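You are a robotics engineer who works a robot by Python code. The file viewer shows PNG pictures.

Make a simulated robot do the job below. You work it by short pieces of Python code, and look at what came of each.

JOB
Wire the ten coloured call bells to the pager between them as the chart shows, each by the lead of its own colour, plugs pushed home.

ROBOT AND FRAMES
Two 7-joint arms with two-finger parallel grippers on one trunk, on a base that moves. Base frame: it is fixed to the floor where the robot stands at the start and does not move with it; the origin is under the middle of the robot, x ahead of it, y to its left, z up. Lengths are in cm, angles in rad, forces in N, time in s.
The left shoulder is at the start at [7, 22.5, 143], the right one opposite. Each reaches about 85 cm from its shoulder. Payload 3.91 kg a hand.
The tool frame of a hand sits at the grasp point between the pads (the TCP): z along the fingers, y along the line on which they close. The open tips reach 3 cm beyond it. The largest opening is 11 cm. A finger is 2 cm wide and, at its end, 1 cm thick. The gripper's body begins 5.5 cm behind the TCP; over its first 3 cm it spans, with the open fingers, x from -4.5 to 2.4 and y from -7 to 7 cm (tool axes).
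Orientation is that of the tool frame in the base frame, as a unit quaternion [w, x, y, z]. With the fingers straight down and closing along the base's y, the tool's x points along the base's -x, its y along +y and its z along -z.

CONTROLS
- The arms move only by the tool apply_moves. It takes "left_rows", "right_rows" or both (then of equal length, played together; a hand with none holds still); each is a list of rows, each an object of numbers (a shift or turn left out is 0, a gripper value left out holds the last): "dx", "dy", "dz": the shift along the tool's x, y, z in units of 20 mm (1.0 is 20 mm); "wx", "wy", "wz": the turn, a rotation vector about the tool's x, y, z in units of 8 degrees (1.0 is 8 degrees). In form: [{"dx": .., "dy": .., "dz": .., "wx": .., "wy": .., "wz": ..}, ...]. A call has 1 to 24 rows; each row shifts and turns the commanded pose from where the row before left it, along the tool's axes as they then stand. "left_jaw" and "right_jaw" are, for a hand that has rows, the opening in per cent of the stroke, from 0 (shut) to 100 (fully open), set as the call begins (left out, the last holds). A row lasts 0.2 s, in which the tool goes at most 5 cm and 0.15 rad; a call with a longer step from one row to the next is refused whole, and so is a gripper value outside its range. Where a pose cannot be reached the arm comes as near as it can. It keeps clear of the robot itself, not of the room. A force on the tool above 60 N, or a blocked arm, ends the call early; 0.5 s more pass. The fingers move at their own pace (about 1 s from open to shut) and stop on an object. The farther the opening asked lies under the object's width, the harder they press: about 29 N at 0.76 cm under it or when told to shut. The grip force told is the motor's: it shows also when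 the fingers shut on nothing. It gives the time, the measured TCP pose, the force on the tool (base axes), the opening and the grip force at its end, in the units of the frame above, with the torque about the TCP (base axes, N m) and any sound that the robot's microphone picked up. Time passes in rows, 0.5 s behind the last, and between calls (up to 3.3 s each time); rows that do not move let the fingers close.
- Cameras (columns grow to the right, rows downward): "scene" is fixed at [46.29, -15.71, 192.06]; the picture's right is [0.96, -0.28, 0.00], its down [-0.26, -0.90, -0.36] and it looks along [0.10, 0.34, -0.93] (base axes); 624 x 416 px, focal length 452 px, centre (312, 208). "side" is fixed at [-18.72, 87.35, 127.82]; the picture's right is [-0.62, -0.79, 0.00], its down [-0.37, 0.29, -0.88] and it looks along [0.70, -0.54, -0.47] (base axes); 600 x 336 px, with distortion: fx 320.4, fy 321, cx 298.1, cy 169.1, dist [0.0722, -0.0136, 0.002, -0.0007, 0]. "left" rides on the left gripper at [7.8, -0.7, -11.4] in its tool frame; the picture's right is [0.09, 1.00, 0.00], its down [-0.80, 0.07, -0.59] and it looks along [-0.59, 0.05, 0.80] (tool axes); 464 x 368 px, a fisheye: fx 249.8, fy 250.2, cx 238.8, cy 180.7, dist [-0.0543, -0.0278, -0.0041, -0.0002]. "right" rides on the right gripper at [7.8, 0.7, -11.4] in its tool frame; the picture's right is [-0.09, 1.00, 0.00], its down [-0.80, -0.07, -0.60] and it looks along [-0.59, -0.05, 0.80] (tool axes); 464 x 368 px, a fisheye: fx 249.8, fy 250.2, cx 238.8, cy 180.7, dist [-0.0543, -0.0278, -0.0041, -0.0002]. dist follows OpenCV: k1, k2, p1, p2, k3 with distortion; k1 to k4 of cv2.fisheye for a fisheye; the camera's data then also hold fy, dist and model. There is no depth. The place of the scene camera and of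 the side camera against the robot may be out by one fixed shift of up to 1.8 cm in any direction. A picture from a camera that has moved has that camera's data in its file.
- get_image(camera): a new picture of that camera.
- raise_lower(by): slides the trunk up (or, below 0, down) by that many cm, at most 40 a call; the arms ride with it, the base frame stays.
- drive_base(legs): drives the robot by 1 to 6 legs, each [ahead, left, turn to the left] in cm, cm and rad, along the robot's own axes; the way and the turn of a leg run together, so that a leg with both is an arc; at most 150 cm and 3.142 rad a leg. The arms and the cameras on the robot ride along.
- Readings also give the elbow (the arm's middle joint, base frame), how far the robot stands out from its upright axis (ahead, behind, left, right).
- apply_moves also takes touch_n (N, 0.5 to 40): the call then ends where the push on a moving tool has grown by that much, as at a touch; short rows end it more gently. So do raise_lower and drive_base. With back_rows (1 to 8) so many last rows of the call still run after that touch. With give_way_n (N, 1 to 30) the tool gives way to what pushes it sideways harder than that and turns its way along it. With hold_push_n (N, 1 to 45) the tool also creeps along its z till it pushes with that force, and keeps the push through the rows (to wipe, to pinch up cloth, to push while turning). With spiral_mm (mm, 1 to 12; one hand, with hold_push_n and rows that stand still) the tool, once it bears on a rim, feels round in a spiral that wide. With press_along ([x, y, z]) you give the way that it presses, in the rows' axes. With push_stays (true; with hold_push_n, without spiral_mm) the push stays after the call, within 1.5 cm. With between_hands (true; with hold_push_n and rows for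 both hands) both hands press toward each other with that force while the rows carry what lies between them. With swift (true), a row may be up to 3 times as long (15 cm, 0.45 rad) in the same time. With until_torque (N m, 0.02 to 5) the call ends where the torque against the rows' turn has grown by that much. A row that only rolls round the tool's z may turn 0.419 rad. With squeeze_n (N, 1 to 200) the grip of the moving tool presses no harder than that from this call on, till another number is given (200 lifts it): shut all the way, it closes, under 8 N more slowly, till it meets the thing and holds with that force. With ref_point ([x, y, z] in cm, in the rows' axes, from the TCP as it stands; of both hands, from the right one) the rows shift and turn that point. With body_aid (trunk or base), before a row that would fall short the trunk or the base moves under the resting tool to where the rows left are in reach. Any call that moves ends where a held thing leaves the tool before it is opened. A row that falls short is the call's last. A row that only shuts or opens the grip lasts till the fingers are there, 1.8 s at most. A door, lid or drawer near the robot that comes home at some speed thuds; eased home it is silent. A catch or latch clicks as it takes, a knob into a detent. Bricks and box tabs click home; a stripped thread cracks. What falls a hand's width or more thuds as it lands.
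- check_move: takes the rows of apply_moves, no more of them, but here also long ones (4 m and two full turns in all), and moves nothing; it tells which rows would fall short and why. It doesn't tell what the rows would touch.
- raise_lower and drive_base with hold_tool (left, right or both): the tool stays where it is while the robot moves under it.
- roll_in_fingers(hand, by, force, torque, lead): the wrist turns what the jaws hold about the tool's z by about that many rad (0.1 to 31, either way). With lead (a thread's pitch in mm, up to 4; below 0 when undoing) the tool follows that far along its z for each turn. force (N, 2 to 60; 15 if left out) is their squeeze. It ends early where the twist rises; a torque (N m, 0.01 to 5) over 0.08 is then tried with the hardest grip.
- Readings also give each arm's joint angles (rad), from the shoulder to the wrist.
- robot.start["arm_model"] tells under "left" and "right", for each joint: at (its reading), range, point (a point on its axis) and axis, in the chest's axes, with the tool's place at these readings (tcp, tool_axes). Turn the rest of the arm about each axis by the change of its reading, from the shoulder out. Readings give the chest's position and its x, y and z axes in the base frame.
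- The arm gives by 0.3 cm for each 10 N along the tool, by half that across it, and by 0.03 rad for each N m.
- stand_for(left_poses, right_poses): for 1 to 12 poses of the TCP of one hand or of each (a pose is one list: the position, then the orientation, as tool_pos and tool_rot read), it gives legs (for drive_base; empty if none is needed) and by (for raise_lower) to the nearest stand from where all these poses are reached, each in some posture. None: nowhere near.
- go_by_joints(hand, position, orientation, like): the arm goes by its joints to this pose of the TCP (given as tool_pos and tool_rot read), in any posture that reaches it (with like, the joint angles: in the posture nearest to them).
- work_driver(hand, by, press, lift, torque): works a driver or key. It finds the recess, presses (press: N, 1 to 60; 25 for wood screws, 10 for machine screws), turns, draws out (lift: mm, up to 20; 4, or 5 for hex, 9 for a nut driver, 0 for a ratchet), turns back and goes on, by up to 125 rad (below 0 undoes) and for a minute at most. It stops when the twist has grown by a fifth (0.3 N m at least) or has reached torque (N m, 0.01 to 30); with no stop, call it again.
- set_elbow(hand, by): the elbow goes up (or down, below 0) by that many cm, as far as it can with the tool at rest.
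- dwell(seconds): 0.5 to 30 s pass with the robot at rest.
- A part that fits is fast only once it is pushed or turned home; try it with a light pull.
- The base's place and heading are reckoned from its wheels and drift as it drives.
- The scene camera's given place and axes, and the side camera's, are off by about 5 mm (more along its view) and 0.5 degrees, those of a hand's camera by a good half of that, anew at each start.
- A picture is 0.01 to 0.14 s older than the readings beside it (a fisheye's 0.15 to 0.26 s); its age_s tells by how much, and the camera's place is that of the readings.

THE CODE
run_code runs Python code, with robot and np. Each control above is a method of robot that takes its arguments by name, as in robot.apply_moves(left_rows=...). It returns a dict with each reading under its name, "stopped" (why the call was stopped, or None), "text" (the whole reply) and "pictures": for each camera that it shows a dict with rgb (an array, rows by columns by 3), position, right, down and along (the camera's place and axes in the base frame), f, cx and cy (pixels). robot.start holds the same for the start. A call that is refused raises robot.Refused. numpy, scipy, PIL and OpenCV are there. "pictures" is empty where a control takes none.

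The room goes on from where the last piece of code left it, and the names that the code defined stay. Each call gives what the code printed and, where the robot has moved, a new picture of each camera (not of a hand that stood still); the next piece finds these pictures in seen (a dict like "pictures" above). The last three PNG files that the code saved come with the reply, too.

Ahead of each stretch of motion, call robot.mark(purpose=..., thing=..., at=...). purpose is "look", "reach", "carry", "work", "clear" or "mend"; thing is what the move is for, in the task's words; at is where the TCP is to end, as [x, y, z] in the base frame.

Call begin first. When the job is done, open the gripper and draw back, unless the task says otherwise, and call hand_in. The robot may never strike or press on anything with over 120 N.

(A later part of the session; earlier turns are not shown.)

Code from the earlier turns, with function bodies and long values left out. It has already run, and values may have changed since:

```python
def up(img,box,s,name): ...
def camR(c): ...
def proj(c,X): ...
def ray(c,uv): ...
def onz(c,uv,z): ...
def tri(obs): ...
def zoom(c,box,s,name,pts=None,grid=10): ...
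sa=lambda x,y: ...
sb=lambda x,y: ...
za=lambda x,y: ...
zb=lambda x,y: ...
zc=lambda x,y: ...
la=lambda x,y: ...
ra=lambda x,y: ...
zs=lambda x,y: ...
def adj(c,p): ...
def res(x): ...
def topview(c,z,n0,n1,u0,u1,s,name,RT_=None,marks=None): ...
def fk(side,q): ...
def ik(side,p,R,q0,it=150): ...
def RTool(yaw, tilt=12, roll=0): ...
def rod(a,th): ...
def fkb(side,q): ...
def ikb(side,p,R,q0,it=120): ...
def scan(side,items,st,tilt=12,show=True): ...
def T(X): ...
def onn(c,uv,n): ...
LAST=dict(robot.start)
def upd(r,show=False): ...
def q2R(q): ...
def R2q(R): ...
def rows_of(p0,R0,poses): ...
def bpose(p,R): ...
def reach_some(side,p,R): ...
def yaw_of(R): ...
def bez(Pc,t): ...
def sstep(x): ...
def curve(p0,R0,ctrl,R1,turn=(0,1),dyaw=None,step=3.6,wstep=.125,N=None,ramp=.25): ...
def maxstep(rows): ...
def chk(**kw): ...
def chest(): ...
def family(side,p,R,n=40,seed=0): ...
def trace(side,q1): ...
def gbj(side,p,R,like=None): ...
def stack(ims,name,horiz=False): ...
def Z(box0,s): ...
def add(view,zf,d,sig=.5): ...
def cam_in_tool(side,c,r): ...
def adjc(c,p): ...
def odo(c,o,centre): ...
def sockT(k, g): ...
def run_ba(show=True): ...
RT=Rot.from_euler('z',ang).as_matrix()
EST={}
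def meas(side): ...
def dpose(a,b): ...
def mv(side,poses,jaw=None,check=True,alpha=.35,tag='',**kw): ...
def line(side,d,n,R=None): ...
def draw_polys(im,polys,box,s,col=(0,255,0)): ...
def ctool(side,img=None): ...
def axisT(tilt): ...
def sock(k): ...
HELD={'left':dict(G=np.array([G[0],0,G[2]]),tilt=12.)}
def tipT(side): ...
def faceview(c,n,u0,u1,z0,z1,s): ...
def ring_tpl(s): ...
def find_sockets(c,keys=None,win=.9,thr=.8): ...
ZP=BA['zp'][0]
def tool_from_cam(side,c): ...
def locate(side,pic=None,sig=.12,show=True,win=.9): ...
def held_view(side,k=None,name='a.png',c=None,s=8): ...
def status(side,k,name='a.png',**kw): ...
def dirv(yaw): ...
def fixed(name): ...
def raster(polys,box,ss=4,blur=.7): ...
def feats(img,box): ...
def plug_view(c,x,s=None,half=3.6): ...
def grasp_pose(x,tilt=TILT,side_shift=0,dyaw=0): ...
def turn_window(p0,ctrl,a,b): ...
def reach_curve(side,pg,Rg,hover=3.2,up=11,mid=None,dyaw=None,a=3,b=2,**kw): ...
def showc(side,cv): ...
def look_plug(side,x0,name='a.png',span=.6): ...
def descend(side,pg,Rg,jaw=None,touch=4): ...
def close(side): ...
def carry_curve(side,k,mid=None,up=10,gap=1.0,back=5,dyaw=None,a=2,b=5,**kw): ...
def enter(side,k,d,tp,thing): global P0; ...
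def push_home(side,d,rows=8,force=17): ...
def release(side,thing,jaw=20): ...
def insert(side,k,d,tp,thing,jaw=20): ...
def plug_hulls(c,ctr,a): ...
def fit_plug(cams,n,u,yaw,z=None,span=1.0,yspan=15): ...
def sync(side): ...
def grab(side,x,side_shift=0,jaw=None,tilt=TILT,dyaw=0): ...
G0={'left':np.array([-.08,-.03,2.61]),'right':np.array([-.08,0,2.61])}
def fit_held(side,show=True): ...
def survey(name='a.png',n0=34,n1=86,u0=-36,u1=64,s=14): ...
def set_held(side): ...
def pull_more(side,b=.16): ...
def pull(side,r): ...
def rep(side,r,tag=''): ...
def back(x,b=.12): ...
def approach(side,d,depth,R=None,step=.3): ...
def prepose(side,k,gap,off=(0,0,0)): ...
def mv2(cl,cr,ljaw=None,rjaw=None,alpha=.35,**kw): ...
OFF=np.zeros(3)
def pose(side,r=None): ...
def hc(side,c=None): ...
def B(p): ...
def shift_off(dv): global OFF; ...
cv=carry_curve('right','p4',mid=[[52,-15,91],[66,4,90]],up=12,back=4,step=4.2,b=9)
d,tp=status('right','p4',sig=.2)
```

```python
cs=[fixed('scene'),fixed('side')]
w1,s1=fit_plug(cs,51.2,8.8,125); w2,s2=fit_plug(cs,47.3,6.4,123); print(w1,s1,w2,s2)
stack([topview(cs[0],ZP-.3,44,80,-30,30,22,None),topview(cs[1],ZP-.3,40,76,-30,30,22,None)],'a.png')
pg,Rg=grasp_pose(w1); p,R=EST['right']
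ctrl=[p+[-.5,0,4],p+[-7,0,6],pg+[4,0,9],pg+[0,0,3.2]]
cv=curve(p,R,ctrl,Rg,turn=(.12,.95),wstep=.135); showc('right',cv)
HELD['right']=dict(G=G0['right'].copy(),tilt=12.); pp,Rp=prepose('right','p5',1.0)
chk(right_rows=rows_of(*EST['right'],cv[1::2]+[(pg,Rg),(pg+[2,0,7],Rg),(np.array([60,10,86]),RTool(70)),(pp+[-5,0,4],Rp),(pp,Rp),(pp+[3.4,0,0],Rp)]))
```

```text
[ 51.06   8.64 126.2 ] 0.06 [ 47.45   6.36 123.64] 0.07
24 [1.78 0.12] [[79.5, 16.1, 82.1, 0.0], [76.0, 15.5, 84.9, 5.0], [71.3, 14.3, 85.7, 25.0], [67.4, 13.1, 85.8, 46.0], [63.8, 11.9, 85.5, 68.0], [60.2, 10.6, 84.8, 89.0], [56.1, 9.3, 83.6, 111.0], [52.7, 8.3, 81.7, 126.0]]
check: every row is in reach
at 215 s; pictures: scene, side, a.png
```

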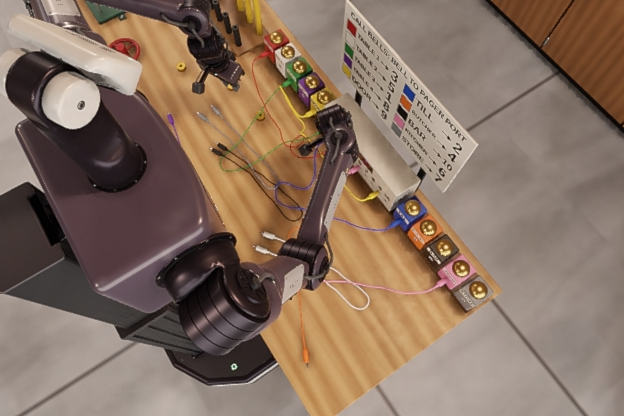

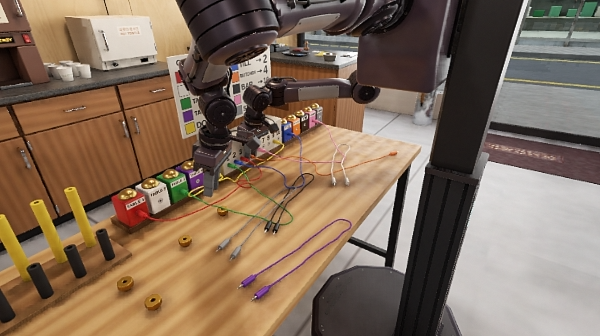

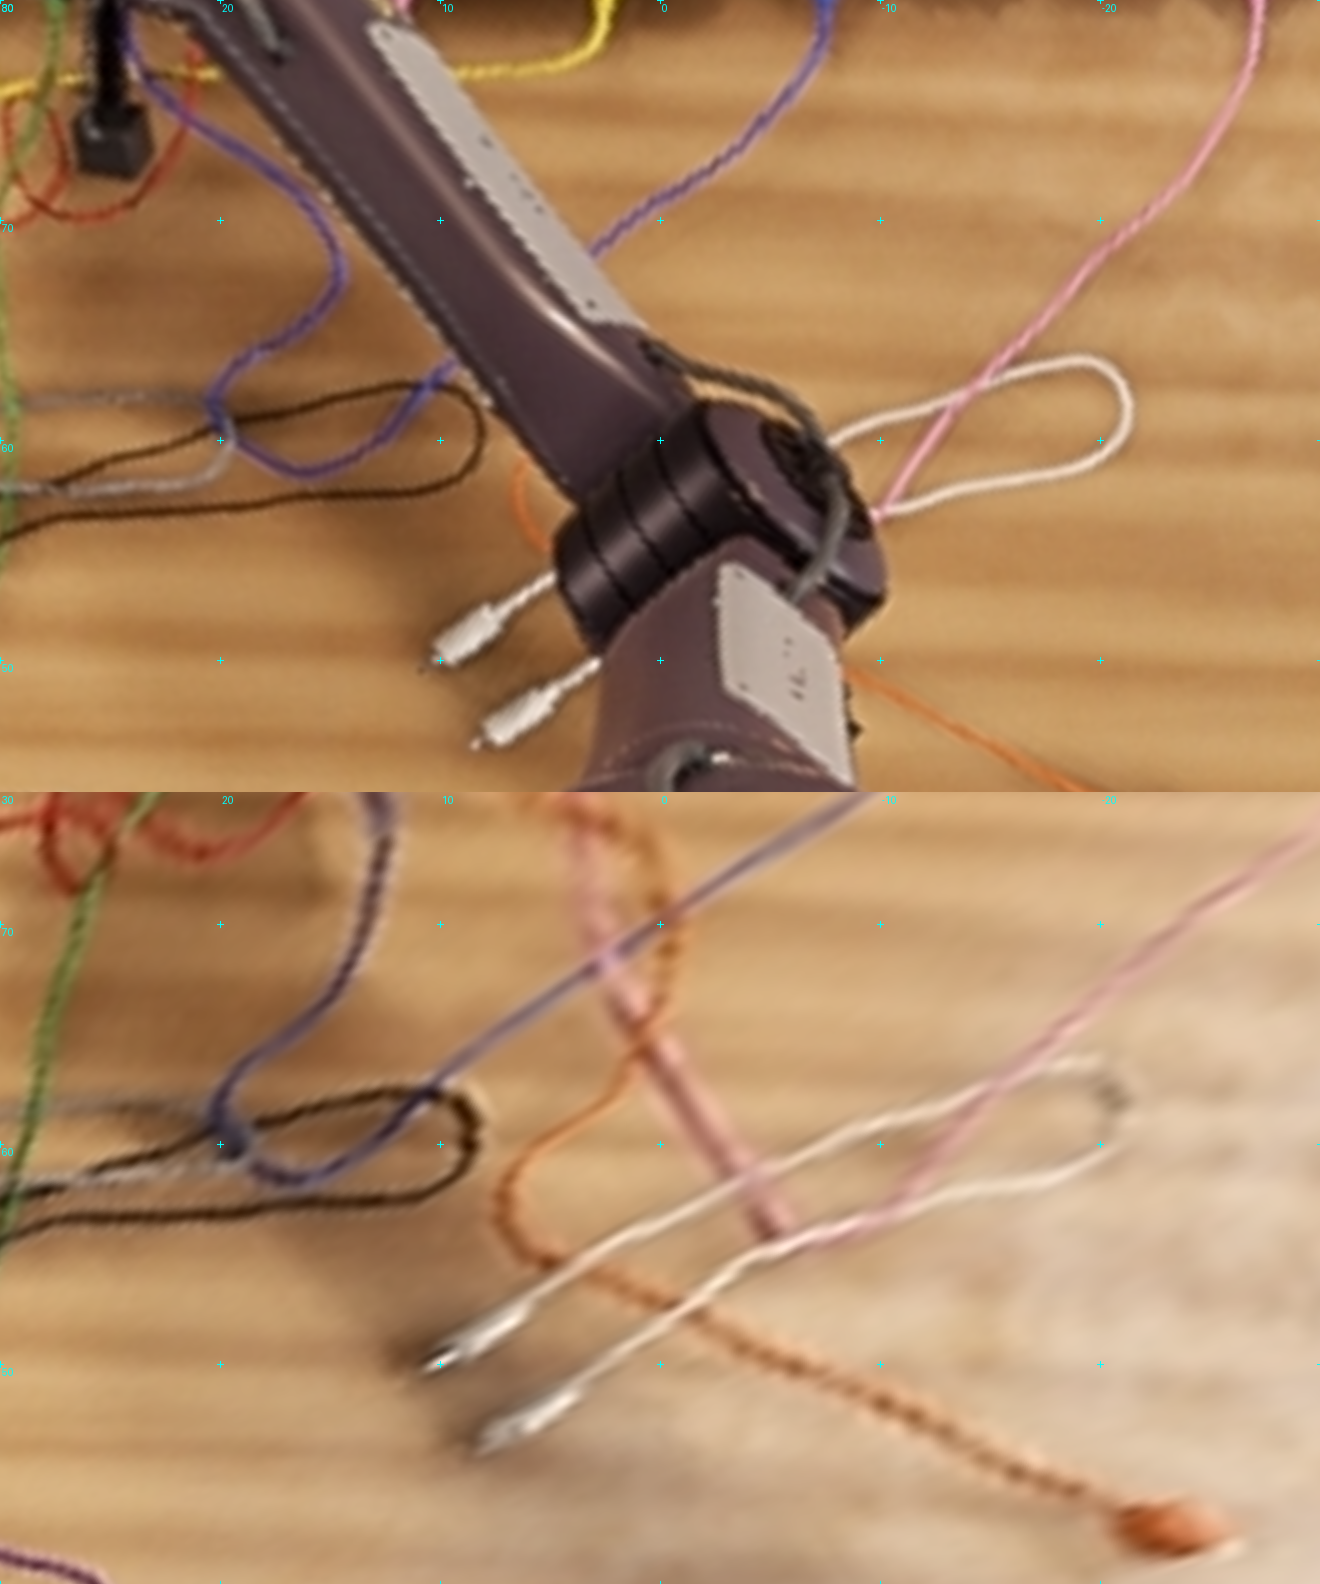

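```python
robot.mark(purpose='reach',thing='white lead, first plug',at=B(pg))
r=mv('right',cv)
```

```text
t 221.8 at [51.12  8.29 80.59] F [-1.1 -0.1 -0.5] w 2.19 g 0.2 q [1.223, 0.337, -2.04, 1.981, -0.967, -0.401, 0.897]
    off goal [-0.31  0.15  0.24 -0.44  0.26 -0.07]
at 222 s; pictures: scene, right, side
```

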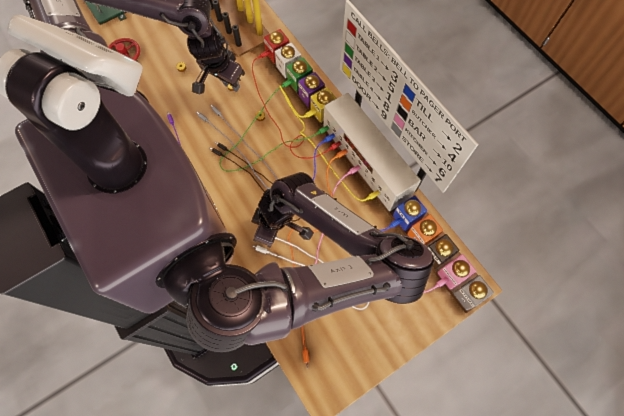

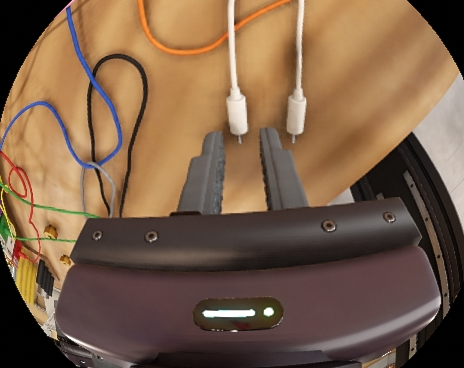

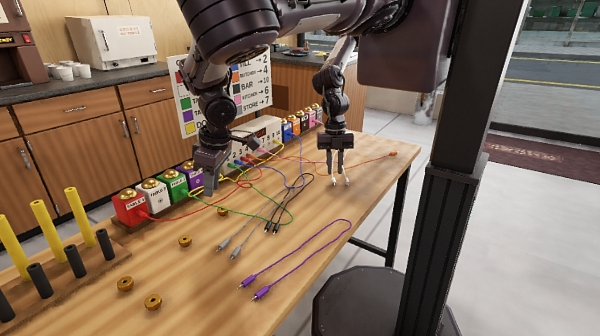

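```python
w1=look_plug('right',w1,span=.5)
```

```text
plug [ 51.14   8.73 125.75] 0.05 change [ 0.08  0.09 -0.45] cam-EST [-0.03  0.1   0.14 -0.37  0.2   0.07]
at 222 s; pictures: a.png
```

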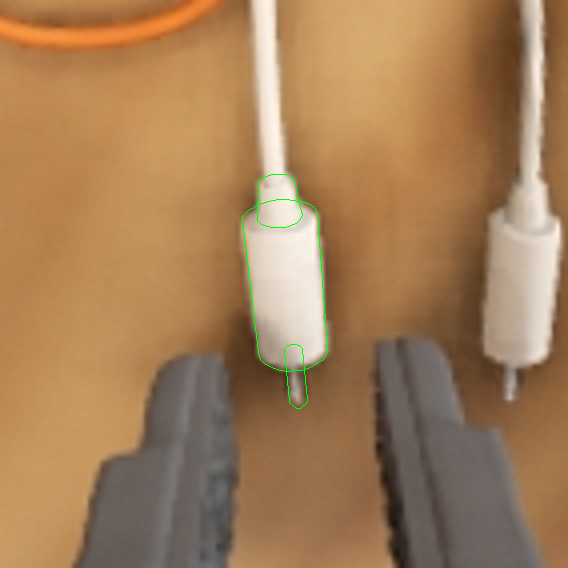

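```python
print(grab('right',back(w1,.05)))
```

```text
down t 223.8 at [51.44  8.11 77.28] F [ 0.7 -0.4 -0.7] w 2.19 g 0.1 
    off goal [-0.09 -0.07  0.13 -0.09  0.03 -0.06]
close t 224.6 at [51.41  8.05 77.22] F [ 0.  -0.3  0.3] w 1.17 g 29.2 
    off goal [-0.09 -0.11  0.02 -0.16  0.1  -0.14]
True
at 225 s; pictures: scene, right, side
```

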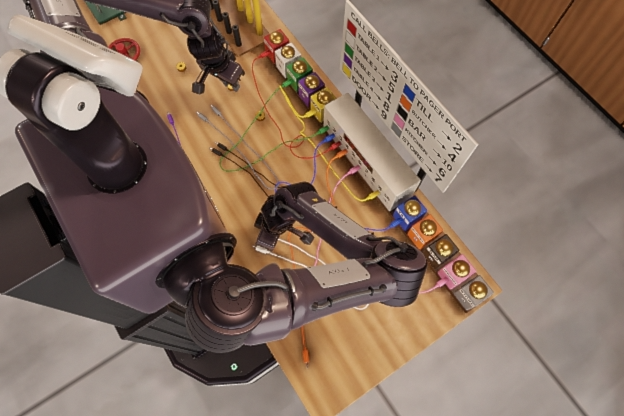

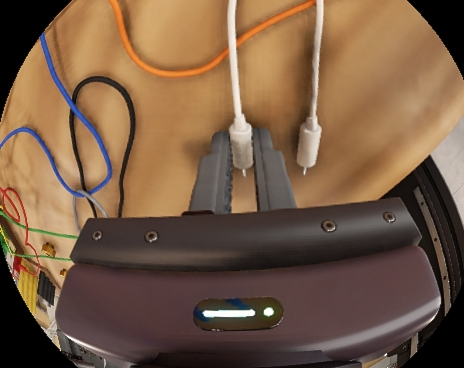

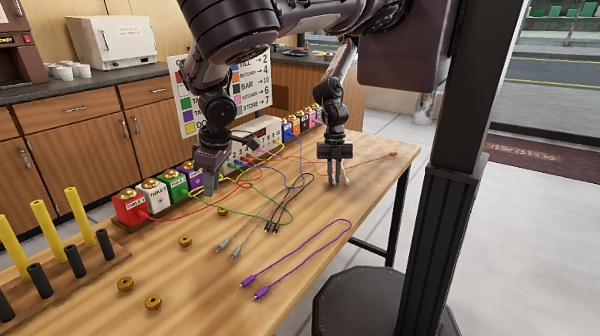

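```python
assert 1.0<LAST['right_width']<1.35
set_held('right')
p,R=EST['right']; pp,Rp=prepose('right','p5',1.0)
ctrl=[p+[0,1,10],[62,13,87],pp+[-4.5,0,5],pp+[-2,0,.3],pp]
cv=curve(p,R,ctrl,Rp,turn=(.04,.8),wstep=.135); showc('right',cv)
robot.mark(purpose='carry',thing='white plug to pager port 5',at=B(pp))
r=mv('right',cv)
```

```text
held shift -0.16 score 0.077
24 [2.49 0.13] [[51.5, 8.2, 77.9, 126.0], [52.4, 8.8, 81.2, 115.0], [55.2, 9.9, 84.0, 93.0], [58.5, 10.9, 85.2, 72.0], [61.9, 11.7, 85.7, 50.0], [65.5, 12.3, 85.6, 28.0], [70.0, 12.9, 84.8, 7.0], [75.7, 13.3, 82.3, 0.0]]
 t 229.9 at [77.49 13.2  81.21] F [ 0.4 -1.  -0.9] w 1.17 g 29.0 q [1.134, 0.061, -1.632, 1.169, -1.192, -0.548, 2.594]
    off goal [ 0.04 -0.12 -0.19  0.13  0.13 -0.04]
at 230 s; pictures: scene, right, side
```

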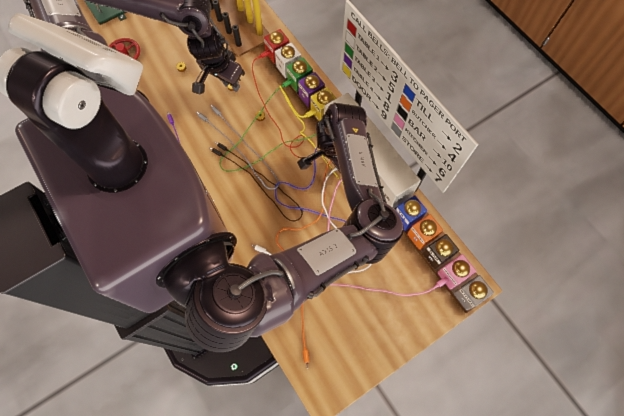

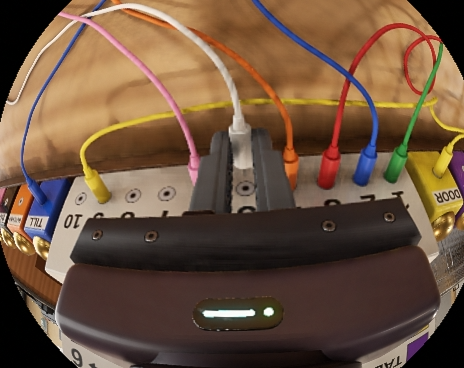

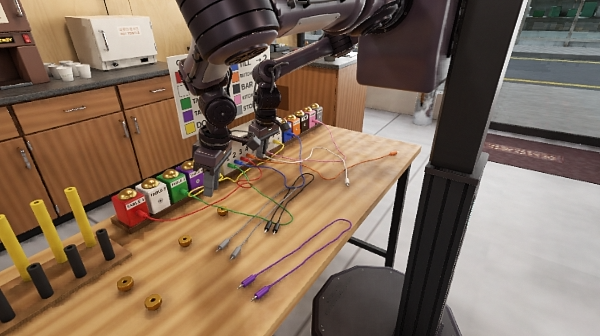

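```python
d,tp=status('right','p5',sig=.15)
```

```text
sockets ['sO', 'p5', 'p7', 'p8', 'p10'] max px 0.21 fit-reading [-0.02  0.07 -0.08 -0.06  0.01  0.03] fit-EST [-0.13  0.08  0.   -0.06 -0.03  0.02]
socket-tip [ 1.11 -0.03 -0.01] pin dir [ 1.  0. -0.]
at 230 s; pictures: a.png
```

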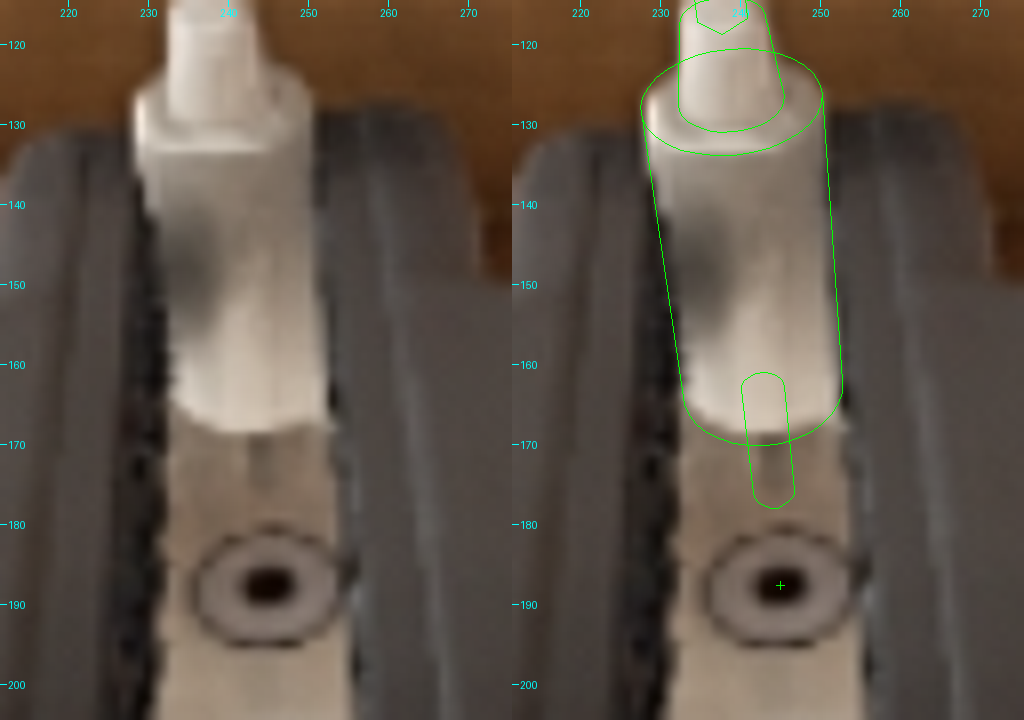

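```python
print(insert('right','p5',d+[.08,0,.07],tp,'white plug in pager port 5'))
```

```text
enter t 231.6 at [79.34 13.2  81.54] F [-5.1 -2.2  2. ] w 1.17 g 28.8 
    off goal [-0.22 -0.04  0.15 -0.21  0.36 -0.17]
    depth 0.68
push t 233.4 at [80.04 13.18 81.54] F [-18.2  -4.    3. ] w 1.17 g 28.9 
    >> heard: snap
    off goal [ 0.55 -0.05  0.09 -0.28  0.85 -0.03]
    depth 1.38
pull t 234.8 at [80.   13.18 81.51] F [ 2.7 -3.4 -0.1] w 1.17 g 29.0 
    off goal [ 0.93  0.   -0.03  0.19 -0.97  0.04]
    pull 0.97 [ 0.06 -1.53 -0.11] moved -0.04
open t 236.2 at [79.82 13.15 81.63] F [-0.3  0.7  0.4] w 2.16 g 0.1 
    off goal [-0.18 -0.03  0.12  0.02  0.11  0.  ]
True
at 236 s; pictures: scene, right, side
```

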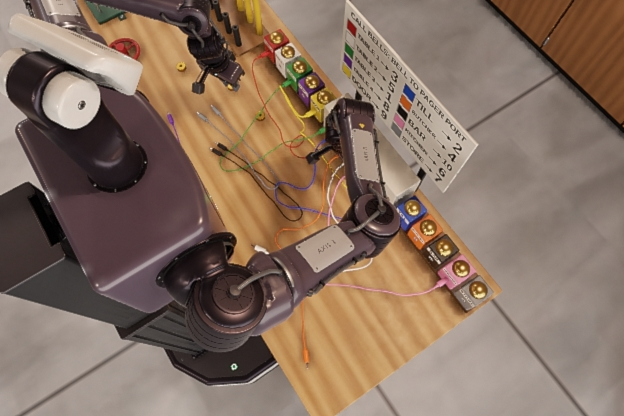

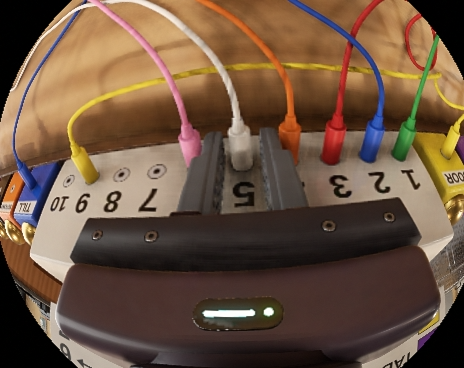

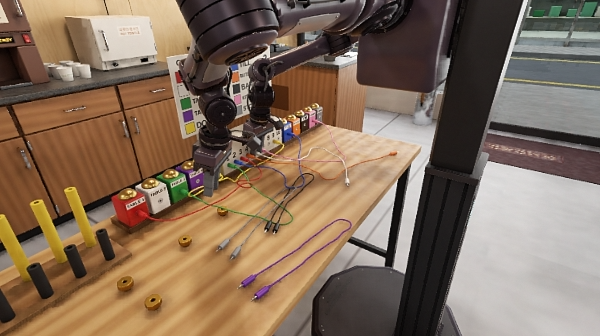

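```python
cs=[fixed('scene'),fixed('side')]
w2,s2=fit_plug(cs[1:],*w2); o2,s2=fit_plug(cs,42.3,-22.5,-116); print(w2,o2,s2)
pgo,Rgo=grasp_pose(o2); p,R=EST['right']
ctrl=[p+[-.5,0,5],p+[-7,-2,7],pgo+[6,0,10],pgo+[0,0,3.4]]
cr=curve(p,R,ctrl,Rgo,turn=(.1,.95),wstep=.135); showc('right',cr)
chk(right_rows=rows_of(*EST['right'],cr))
pgw,Rgw=grasp_pose(w2); p,R=EST['left']
cl=curve(p,R,[[58,28,89],pgw+[2,4,9],pgw+[0,0,3.2]],Rgw,turn=(0,.9),N=24); showc('left',cl)
chk(left_rows=rows_of(*EST['left'],cl))
fl=family('left',pgw+[0,0,3],Rgw)
```

```text
[ 47.3    6.4  117.49] [  42.35  -22.59 -115.99] 0.06
24 [3.26 0.12] [[79.7, 13.1, 82.3, 0.0], [76.5, 10.9, 85.5, -1.0], [70.0, 4.6, 86.7, -20.0], [64.6, -1.1, 86.8, -41.0], [59.8, -6.3, 86.4, -62.0], [54.9, -11.7, 85.6, -84.0], [49.1, -17.6, 84.1, -105.0], [44.0, -21.6, 81.7, -116.0]]
check: every row is in reach
24 [2.72 0.1 ] [[63.7, 46.7, 89.0, 26.0], [62.4, 42.5, 88.9, 33.0], [60.1, 35.8, 88.6, 49.0], [57.9, 29.8, 88.1, 65.0], [55.6, 24.2, 87.4, 81.0], [53.2, 18.2, 86.3, 98.0], [50.2, 11.4, 84.2, 113.0], [48.1, 6.8, 81.5, 117.0]]
check: left hand would fall short: row 6, 7, 8, 9, 10, 11, 12, 13, 14, 15, 16, 17, 18 (row 6: joint 7 at its end (1 is at the shoulder); short by 2.3 cm and 0.087 rad; another posture of the arm reaches the last pose; with body_aid the robot looks for a place from which the rows are in reach)
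[ 1.29 -0.23 -2.14  1.72 -1.24 -0.18 -0.68] 0.17 [ 62.75  23.32 118.53]
[-0.23  0.03 -0.85  1.8  -0.67 -1.91 -2.72] 0.1 [29.7  30.94 97.93]
[ 0.14  0.19 -1.43  1.8   0.75 -1.92  2.73] 0.09 [39.8  35.4  97.96]
[-0.14  0.13 -1.03  1.84 -0.21 -1.87 -2.99] 0.01 [32.23 33.86 97.62]
at 236 s; pictures: scene, side
```

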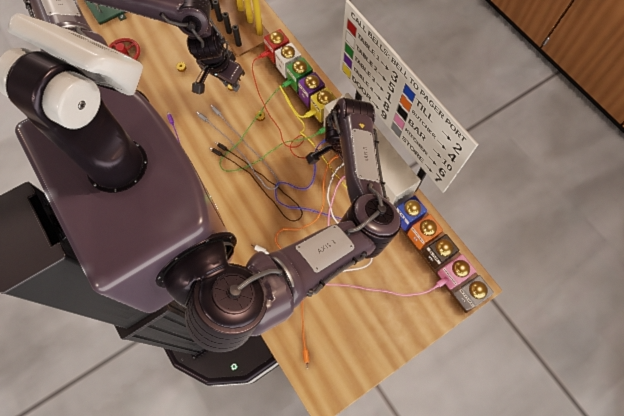

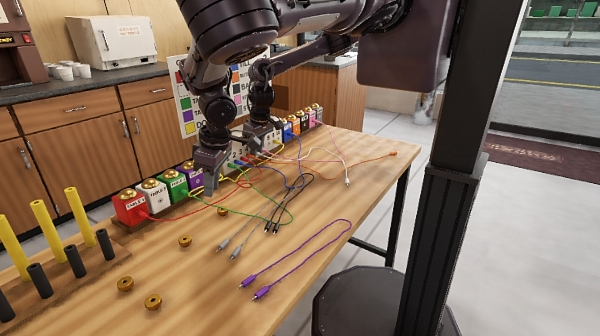

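```python
w2=np.array([47.45,6.4,122.])
def short(side,poses):
    t=robot.check_move(**{side+'_rows':rows_of(*EST[side],poses)})['text']
    return 'ok' if 'fall short' not in t else t.split('fall short:')[1][:150]
p,R=EST['left']
for tilt,dy in((12,0),(8,0),(8,-15)):
  pgw,Rgw=grasp_pose(w2,tilt=tilt,dyaw=dy)
  for mid in([58,28,89],[48,45,86],[62,30,84],[72,40,86]):
    for turn in((0,.9),(.45,1),(0,.45)):
        cl=curve(p,R,[mid,pgw+[2,4,7],pgw+[0,0,3.2]],Rgw,turn=turn,N=12)
        print(tilt,dy,mid,turn,short('left',cl+[(pgw,Rgw)]))
```

```text
12 0 [58, 28, 89] (0, 0.9)  row 2, 3, 4, 5, 6, 7, 8, 9, 10, 11, 12, 13 (row 2: joint 7 at its end (1 is at the shoulder); short by 1.3 cm and 0.052 rad; another posture of the a
12 0 [58, 28, 89] (0.45, 1)  row 3, 4, 5, 6, 7, 8, 9, 10, 11, 12, 13 (row 3: joint 5, 7 at its end (1 is at the shoulder); short by 2.0 cm and 0.0 rad; another posture of the arm
12 0 [58, 28, 89] (0, 0.45)  row 2, 3, 4, 5, 6, 7, 8, 9, 10, 11, 12, 13 (row 2: joint 7 at its end (1 is at the shoulder); short by 1.3 cm and 0.105 rad; another posture of the a
12 0 [48, 45, 86] (0, 0.9)  row 3, 4, 5, 6, 7, 8, 9, 10, 11, 12, 13 (row 3: joint 5, 7 at its end (1 is at the shoulder); short by 1.1 cm and 0.052 rad; another posture of the a
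12 0 [48, 45, 86] (0.45, 1)  row 4, 5, 6, 7, 8, 9, 10, 11 (row 4: joint 5, 7 at its end (1 is at the shoulder); short by 1.0 cm and 0.017 rad; another posture of the arm reaches 
12 0 [48, 45, 86] (0, 0.45)  row 3, 4, 5, 6, 7, 8, 9, 10, 11, 12, 13 (row 3: joint 5, 7 at its end (1 is at the shoulder); short by 1.8 cm and 0.157 rad; another posture of the a
12 0 [62, 30, 84] (0, 0.9)  row 2, 3, 4, 5, 6, 7, 8, 9, 10, 11, 12, 13 (row 2: joint 7 at its end (1 is at the shoulder); short by 0.8 cm and 0.035 rad; another posture of the a
12 0 [62, 30, 84] (0.45, 1)  row 4, 5, 6, 7, 8, 9, 10, 11, 12, 13 (row 4: joint 5, 7 at its end (1 is at the shoulder); short by 4.5 cm and 0.07 rad; another posture of the arm r
12 0 [62, 30, 84] (0, 0.45)  row 2, 3, 4, 5, 6, 7, 8, 9, 10, 11, 12, 13 (row 2: joint 7 at its end (1 is at the shoulder); short by 1.1 cm and 0.087 rad; another posture of the a
12 0 [72, 40, 86] (0, 0.9)  row 3, 4, 5, 6, 7, 8, 9, 10, 11, 12, 13 (row 3: joint 5, 7 at its end (1 is at the shoulder); short by 3.6 cm and 0.157 rad; another posture of the a
12 0 [72, 40, 86] (0.45, 1)  row 4, 5, 6, 7, 8, 9, 10, 11, 12, 13 (row 4: joint 5, 7 at its end (1 is at the shoulder); short by 4.5 cm and 0.052 rad; another posture of the arm 
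12 0 [72, 40, 86] (0, 0.45)  row 2, 3, 4, 5, 6, 7, 8, 9, 10, 11, 12, 13 (row 2: joint 5, 7 at its end (1 is at the shoulder); short by 0.4 cm and 0.035 rad; another posture of th
8 0 [58, 28, 89] (0, 0.9)  row 2, 3, 4, 5, 6, 7, 8, 9, 10, 11, 12, 13 (row 2: joint 5, 7 at its end (1 is at the shoulder); short by 0.7 cm and 0.035 rad; another posture of th
8 0 [58, 28, 89] (0.45, 1)  row 3, 4, 5, 6, 7, 8, 9, 10, 11, 12, 13 (row 3: joint 5, 7 at its end (1 is at the shoulder); short by 1.9 cm and 0.0 rad; another posture of the arm
8 0 [58, 28, 89] (0, 0.45)  row 2, 3, 4, 5, 6, 7, 8, 9, 10, 11, 12, 13 (row 2: joint 7 at its end (1 is at the shoulder); short by 1.3 cm and 0.105 rad; another posture of the a
8 0 [48, 45, 86] (0, 0.9)  row 3, 4, 5, 6, 7, 8, 9, 10, 11, 12, 13 (row 3: joint 5, 7 at its end (1 is at the shoulder); short by 1.1 cm and 0.035 rad; another posture of the a
8 0 [48, 45, 86] (0.45, 1)  row 4, 5, 6, 7, 8, 9, 10, 11 (row 4: joint 5, 7 at its end (1 is at the shoulder); short by 1.0 cm and 0.017 rad; another posture of the arm reaches 
8 0 [48, 45, 86] (0, 0.45)  row 3, 4, 5, 6, 7, 8, 9, 10, 11, 12, 13 (row 3: joint 5, 7 at its end (1 is at the shoulder); short by 1.8 cm and 0.157 rad; another posture of the a
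8 0 [62, 30, 84] (0, 0.9)  row 2, 3, 4, 5, 6, 7, 8, 9, 10, 11, 12, 13 (row 2: joint 7 at its end (1 is at the shoulder); short by 0.8 cm and 0.035 rad; another posture of the a
8 0 [62, 30, 84] (0.45, 1)  row 4, 5, 6, 7, 8, 9, 10, 11, 12, 13 (row 4: joint 5, 7 at its end (1 is at the shoulder); short by 4.5 cm and 0.07 rad; another posture of the arm r
8 0 [62, 30, 84] (0, 0.45)  row 2, 3, 4, 5, 6, 7, 8, 9, 10, 11, 12, 13 (row 2: joint 7 at its end (1 is at the shoulder); short by 1.0 cm and 0.087 rad; another posture of the a
8 0 [72, 40, 86] (0, 0.9)  row 3, 4, 5, 6, 7, 8, 9, 10, 11, 12, 13 (row 3: joint 5, 7 at its end (1 is at the shoulder); short by 3.6 cm and 0.157 rad; another posture of the a
8 0 [72, 40, 86] (0.45, 1)  row 4, 5, 6, 7, 8, 9, 10, 11, 12, 13 (row 4: joint 5, 7 at its end (1 is at the shoulder); short by 4.5 cm and 0.052 rad; another posture of the arm 
8 0 [72, 40, 86] (0, 0.45)  row 2, 3, 4, 5, 6, 7, 8, 9, 10, 11, 12, 13 (row 2: joint 5, 7 at its end (1 is at the shoulder); short by 0.4 cm and 0.035 rad; another posture of th
8 -15 [58, 28, 89] (0, 0.9)  row 3, 4, 5, 6, 7, 8, 9, 10 (row 3: joint 5, 7 at its end (1 is at the shoulder); short by 3.7 cm and 0.14 rad; another posture of the arm reaches th
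8 -15 [58, 28, 89] (0.45, 1)  row 4, 5, 6, 7, 8, 9, 10, 11, 12, 13 (row 4: joint 5, 7 at its end (1 is at the shoulder); short by 5.4 cm and 0.0 rad; another posture of the arm re
8 -15 [58, 28, 89] (0, 0.45)  row 2, 3, 4, 5, 6, 7, 8, 9, 10, 11, 12, 13 (row 2: joint 7 at its end (1 is at the shoulder); short by 1.1 cm and 0.07 rad; another posture of the ar
8 -15 [48, 45, 86] (0, 0.9)  row 4, 5, 6, 7, 8, 9 (row 4: joint 5, 7 at its end (1 is at the shoulder); short by 3.5 cm and 0.14 rad; another posture of the arm reaches the last 
8 -15 [48, 45, 86] (0.45, 1)  row 5, 6, 7, 8, 9, 10, 11, 12 (row 5: joint 7 at its end (1 is at the shoulder); short by 4.3 cm and 0.157 rad; another posture of the arm reaches th
8 -15 [48, 45, 86] (0, 0.45)  row 3, 4, 5, 6, 7, 8, 9, 10, 11, 12, 13 (row 3: joint 5, 7 at its end (1 is at the shoulder); short by 1.4 cm and 0.105 rad; another posture of the a
8 -15 [62, 30, 84] (0, 0.9)  row 3, 4, 5, 6, 7, 8, 9, 10 (row 3: joint 7 at its end (1 is at the shoulder); short by 3.5 cm and 0.122 rad; another posture of the arm reaches the 
8 -15 [62, 30, 84] (0.45, 1)  row 4, 5, 6, 7, 8, 9, 10, 11, 12, 13 (row 4: joint 5, 7 at its end (1 is at the shoulder); short by 2.6 cm and 0.0 rad; another posture of the arm re
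8 -15 [62, 30, 84] (0, 0.45)  row 3, 4, 5, 6, 7, 8, 9, 10, 11, 12, 13 (row 3: joint 5, 7 at its end (1 is at the shoulder); short by 2.5 cm and 0.209 rad; another posture of the a
8 -15 [72, 40, 86] (0, 0.9)  row 3, 4, 5, 6, 7, 8, 9, 10 (row 3: joint 5, 7 at its end (1 is at the shoulder); short by 2.5 cm and 0.087 rad; another posture of the arm reaches t
8 -15 [72, 40, 86] (0.45, 1)  row 4, 5, 6, 7, 8, 9, 10, 11, 12, 13 (row 4: joint 5, 7 at its end (1 is at the shoulder); short by 1.8 cm and 0.0 rad; another posture of the arm re
8 -15 [72, 40, 86] (0, 0.45)  row 2, 3, 4, 5, 6, 7, 8, 9, 10, 11, 12, 13 (row 2: joint 7 at its end (1 is at the shoulder); short by 0.5 cm and 0.035 rad; another posture of the a
at 236 s; pictures: scene, side
```

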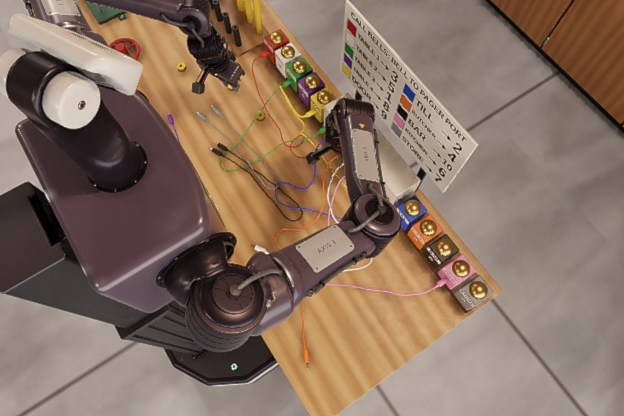

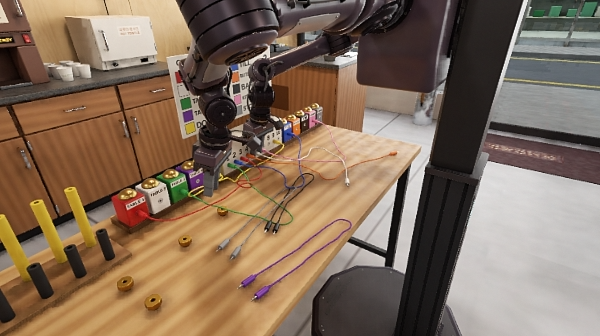

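```python
robot.mark(purpose='reach',thing='orange lead, second plug',at=B(pgo))
r=mv('right',cr)
def chest():
    return RT.T@np.array(LAST['chest position'])+OFF, RT.T@np.array(LAST['chest axes']).T
pgw,Rgw=grasp_pose(w2,tilt=10)
fl=family('left',pgw+[0,0,6],Rgw,n=60)
q1=[q for q in fl if q[6]>2 and q[4]>0][0]; trace('left',q1)
```

```text
t 244.8 at [ 42.61 -22.    80.24] F [-0.9  0.5  0.1] w 2.16 g 0.0 q [-0.948, 0.101, -0.087, 2.288, 0.983, -1.349, 1.199]
    off goal [-0.02  0.03 -0.31 -0.03 -0.39  0.05]
[ 1.41 -0.19 -2.12  1.85 -1.2  -0.14 -0.55] 0.21 [ 63.57  23.87 121.83]
[-0.27  0.04 -0.83  1.92 -0.58 -1.95 -2.75] 0.06 [28.36 30.89 98.22]
[ 0.17  0.23 -1.44  1.91  0.76 -1.97  2.81] 0.04 [40.44 36.12 98.37]
[63.58 46.93 89.2 ] [ 0.19  0.08 -0.98] wrist [ 59.91  45.35 107.77] elbow [ 37.51  61.2  126.12]
[68.91 38.63 85.8 ] [ 0.4   0.04 -0.91] wrist [ 61.25  37.84 103.17] elbow [ 42.1   59.87 121.53]
[70.92 30.26 83.75] [ 0.54  0.03 -0.84] wrist [60.66 29.76 99.73] elbow [ 45.15  57.16 116.1 ]
[69.64 23.12 82.5 ] [ 0.58  0.07 -0.81] wrist [58.6  21.77 97.9 ] elbow [ 46.4   53.23 110.45]
[65.15 17.29 81.56] [ 0.5   0.15 -0.85] wrist [55.68 14.44 97.78] elbow [ 45.86  48.24 105.22]
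[57.6  11.91 81.3 ] [ 0.27  0.2  -0.94] wrist [52.5   8.17 99.21] elbow [ 43.74  42.45 101.03]
[47.73  5.95 83.14] [-0.09  0.15 -0.98] wrist [ 49.49   3.15 101.85] elbow [40.44 36.12 98.37]
at 245 s; pictures: scene, right, side
```

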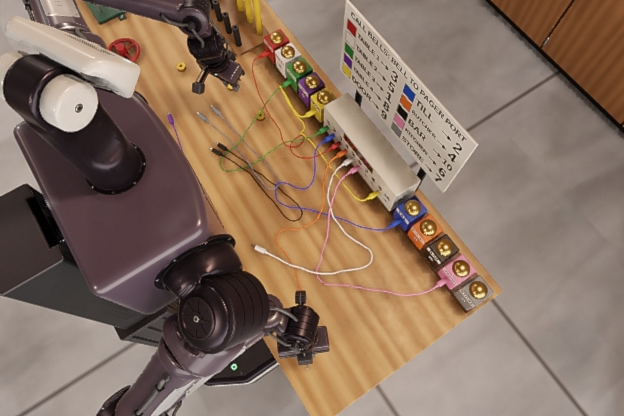

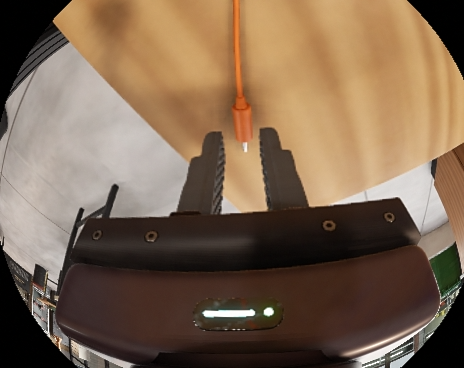

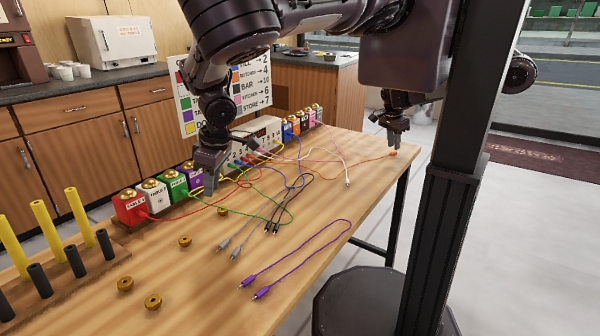

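```python
cs=[fixed('scene'),fixed('side')]
stack([topview(cs[0],ZP-.3,44,82,-30,40,20,None),topview(cs[1],ZP-.3,40,78,-30,40,20,None)],'a.png')
```

```text
at 245 s; pictures: a.png
```

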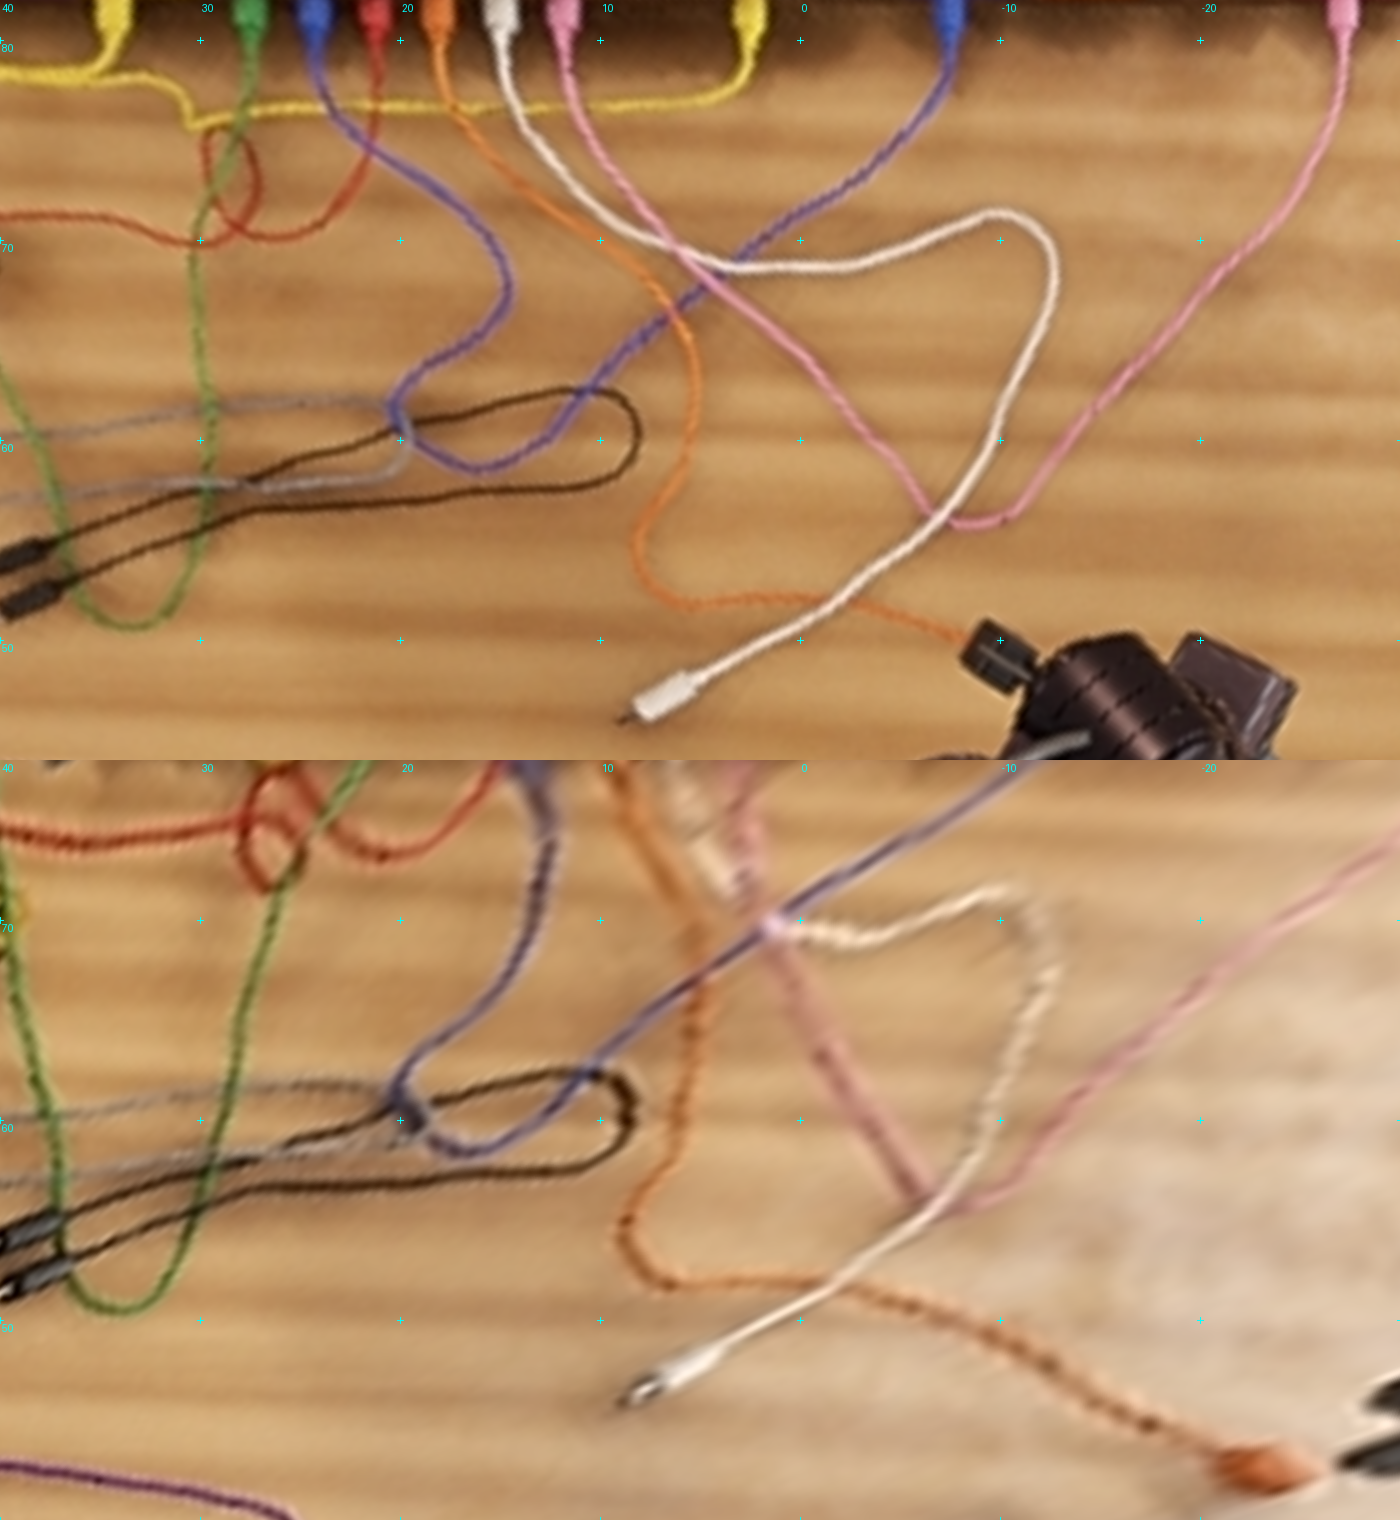

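```python
for tgt,yaw,tl in(([58,24,87],85,6),([55,20,86],100,5)):
    print(tgt); fl=family('left',tgt,RTool(yaw,tl),n=60)
    c_=[q for q in fl if q[6]>0.5 and q[5]<-1.3]; q1=max(c_,key=lambda q:-abs(q[4]-.5)); trace('left',q1)
```

```text
[58, 24, 87]
[ 1.62  0.56 -2.2   2.18 -1.14 -0.31 -1.67] 0.32 [ 61.29  45.86 127.57]
[-0.36  0.28 -0.4   2.24  0.01 -1.84  1.95] 0.17 [26.49 38.73 99.68]
[-0.31  0.36 -0.5   2.24  0.22 -1.84  1.85] 0.16 [ 27.97  41.06 100.  ]
[-0.4   0.17 -0.3   2.24 -0.26 -1.84  2.07] 0.16 [25.3  35.67 99.42]
[-0.25  0.45 -0.61  2.23  0.45 -1.86  1.75] 0.15 [ 29.92  43.2  100.41]
[-0.17  0.52 -0.72  2.22  0.65 -1.87  1.66] 0.13 [ 32.08  44.92 100.9 ]
[63.58 46.93 89.2 ] [ 0.19  0.08 -0.98] wrist [ 59.91  45.35 107.77] elbow [ 37.51  61.2  126.12]
[69.17 38.28 88.22] [ 0.42  0.02 -0.91] wrist [ 61.14  37.92 105.44] elbow [ 41.09  60.2  122.02]
[71.96 30.27 88.84] [ 0.58 -0.03 -0.81] wrist [ 60.89  30.81 104.28] elbow [ 42.79  58.27 116.82]
[72.36 25.22 90.05] [ 0.65  0.01 -0.76] wrist [ 59.99  25.1  104.47] elbow [ 42.33  55.49 111.29]
[70.42 23.59 90.27] [ 0.59  0.1  -0.8 ] wrist [ 59.17  21.6  105.46] elbow [ 39.77  51.97 106.25]
[65.65 23.93 88.89] [ 0.37  0.17 -0.91] wrist [ 58.63  20.64 106.23] elbow [ 35.44  47.83 102.44]
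[58. 24. 87.] [ 0.01  0.1  -0.99] wrist [ 57.82  22.02 105.9 ] elbow [ 29.92  43.2  100.41]
[55, 20, 86]
[ 1.57  0.4  -2.19  2.17 -1.13 -0.31 -1.26] 0.34 [ 63.23  41.52 126.31]
[-0.36  0.31 -0.56  2.23  0.01 -1.83  2.37] 0.18 [26.54 39.54 99.9 ]
[-0.41  0.23 -0.46  2.23 -0.22 -1.83  2.47] 0.17 [25.1  37.11 99.76]
[-0.3   0.39 -0.66  2.23  0.23 -1.83  2.26] 0.17 [ 28.37  41.61 100.1 ]
[-0.21  0.46 -0.78  2.22  0.45 -1.85  2.16] 0.16 [ 30.6   43.39 100.37]
[-0.11  0.52 -0.91  2.21  0.68 -1.87  2.06] 0.14 [ 33.29  44.87 100.78]
[63.58 46.93 89.2 ] [ 0.19  0.08 -0.98] wrist [ 59.91  45.35 107.77] elbow [ 37.51  61.2  126.12]
[68.34 38.45 87.5 ] [ 0.4   0.02 -0.92] wrist [ 60.69  38.02 104.89] elbow [ 41.04  60.22 122.06]
[70.37 30.38 87.29] [ 0.55 -0.03 -0.84] wrist [ 59.96  30.86 103.18] elbow [ 42.76  58.32 116.93]
[70.08 24.74 87.82] [ 0.61 -0.   -0.79] wrist [ 58.52  24.77 102.9 ] elbow [ 42.41  55.58 111.46]
[67.58 22.01 87.87] [ 0.55  0.08 -0.83] wrist [ 57.13  20.49 103.66] elbow [ 40.02  52.1  106.44]
[62.54 21.06 86.95] [ 0.34  0.14 -0.93] wrist [ 56.14  18.37 104.63] elbow [ 35.91  47.99 102.56]
[55. 20. 86.] [-0.02  0.09 -1.  ] wrist [ 55.29  18.37 104.93] elbow [ 30.6   43.39 100.37]
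at 245 s; pictures: none, as the robot has not moved
```

```python
def gbj(side,p,R,like=None):
    kw=dict(hand=side,position=B(p),orientation=R2q(RT@R))
    if like is not None: kw['like']=[float(a) for a in like]
    r=upd(robot.go_by_joints(**kw)); rep(side,r); EST[side]=meas(side); print('    off goal',dpose(EST[side],(np.array(p,float),R))); return r
w2,s2=fit_plug(cs[:1],*w2); print(w2,s2)
pgw,Rgw=grasp_pose(w2,tilt=10)
robot.mark(purpose='reach',thing='white lead, second plug',at=B(pgw))
r=gbj('left',[54,18,85.5],RTool(104,6),[-.1,.48,-.95,2.17,.68,-1.87,2.15])
p,R=EST['left']
cl=curve(p,R,[pgw+[1,2,6.5],pgw+[0,0,3.0]],Rgw,turn=(0,.9),step=3); showc('left',cl)
HELD['left']=dict(G=G0['left'].copy(),tilt=10.); pp,Rp=prepose('left','sW',1.0)
print(short('left',cl+[(pgw,Rgw),(pgw+[1,2,4],RTool(115,10)),(np.array([56,18,86]),RTool(85,10)),(np.array([65,33,88]),RTool(45,10)),(pp+[-5,-1,4],Rp),(pp,Rp),(pp+[3.4,0,0],Rp)]))
```

```text
[ 47.18   6.61 119.71] 0.03
 t 248.3 at [53.96 18.11 85.52] F [-0.  -0.1  0. ] w 2.18 g 0.0 q [-0.059, 0.517, -1.011, 2.194, 0.649, -1.88, 2.248]
    off goal [-0.04  0.11  0.02  0.15  0.06 -0.01]
7 [2.65 0.07] [[53.4, 17.2, 85.3, 105.0], [49.8, 10.6, 83.4, 115.0], [47.4, 6.1, 80.1, 120.0]]
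 row 12, 13 (row 12: the arm would meet the robot's body; short by 9.3 cm and 0.401 rad; another posture of the arm reaches the last pose; with body_a
at 248 s; pictures: scene, left, side
```

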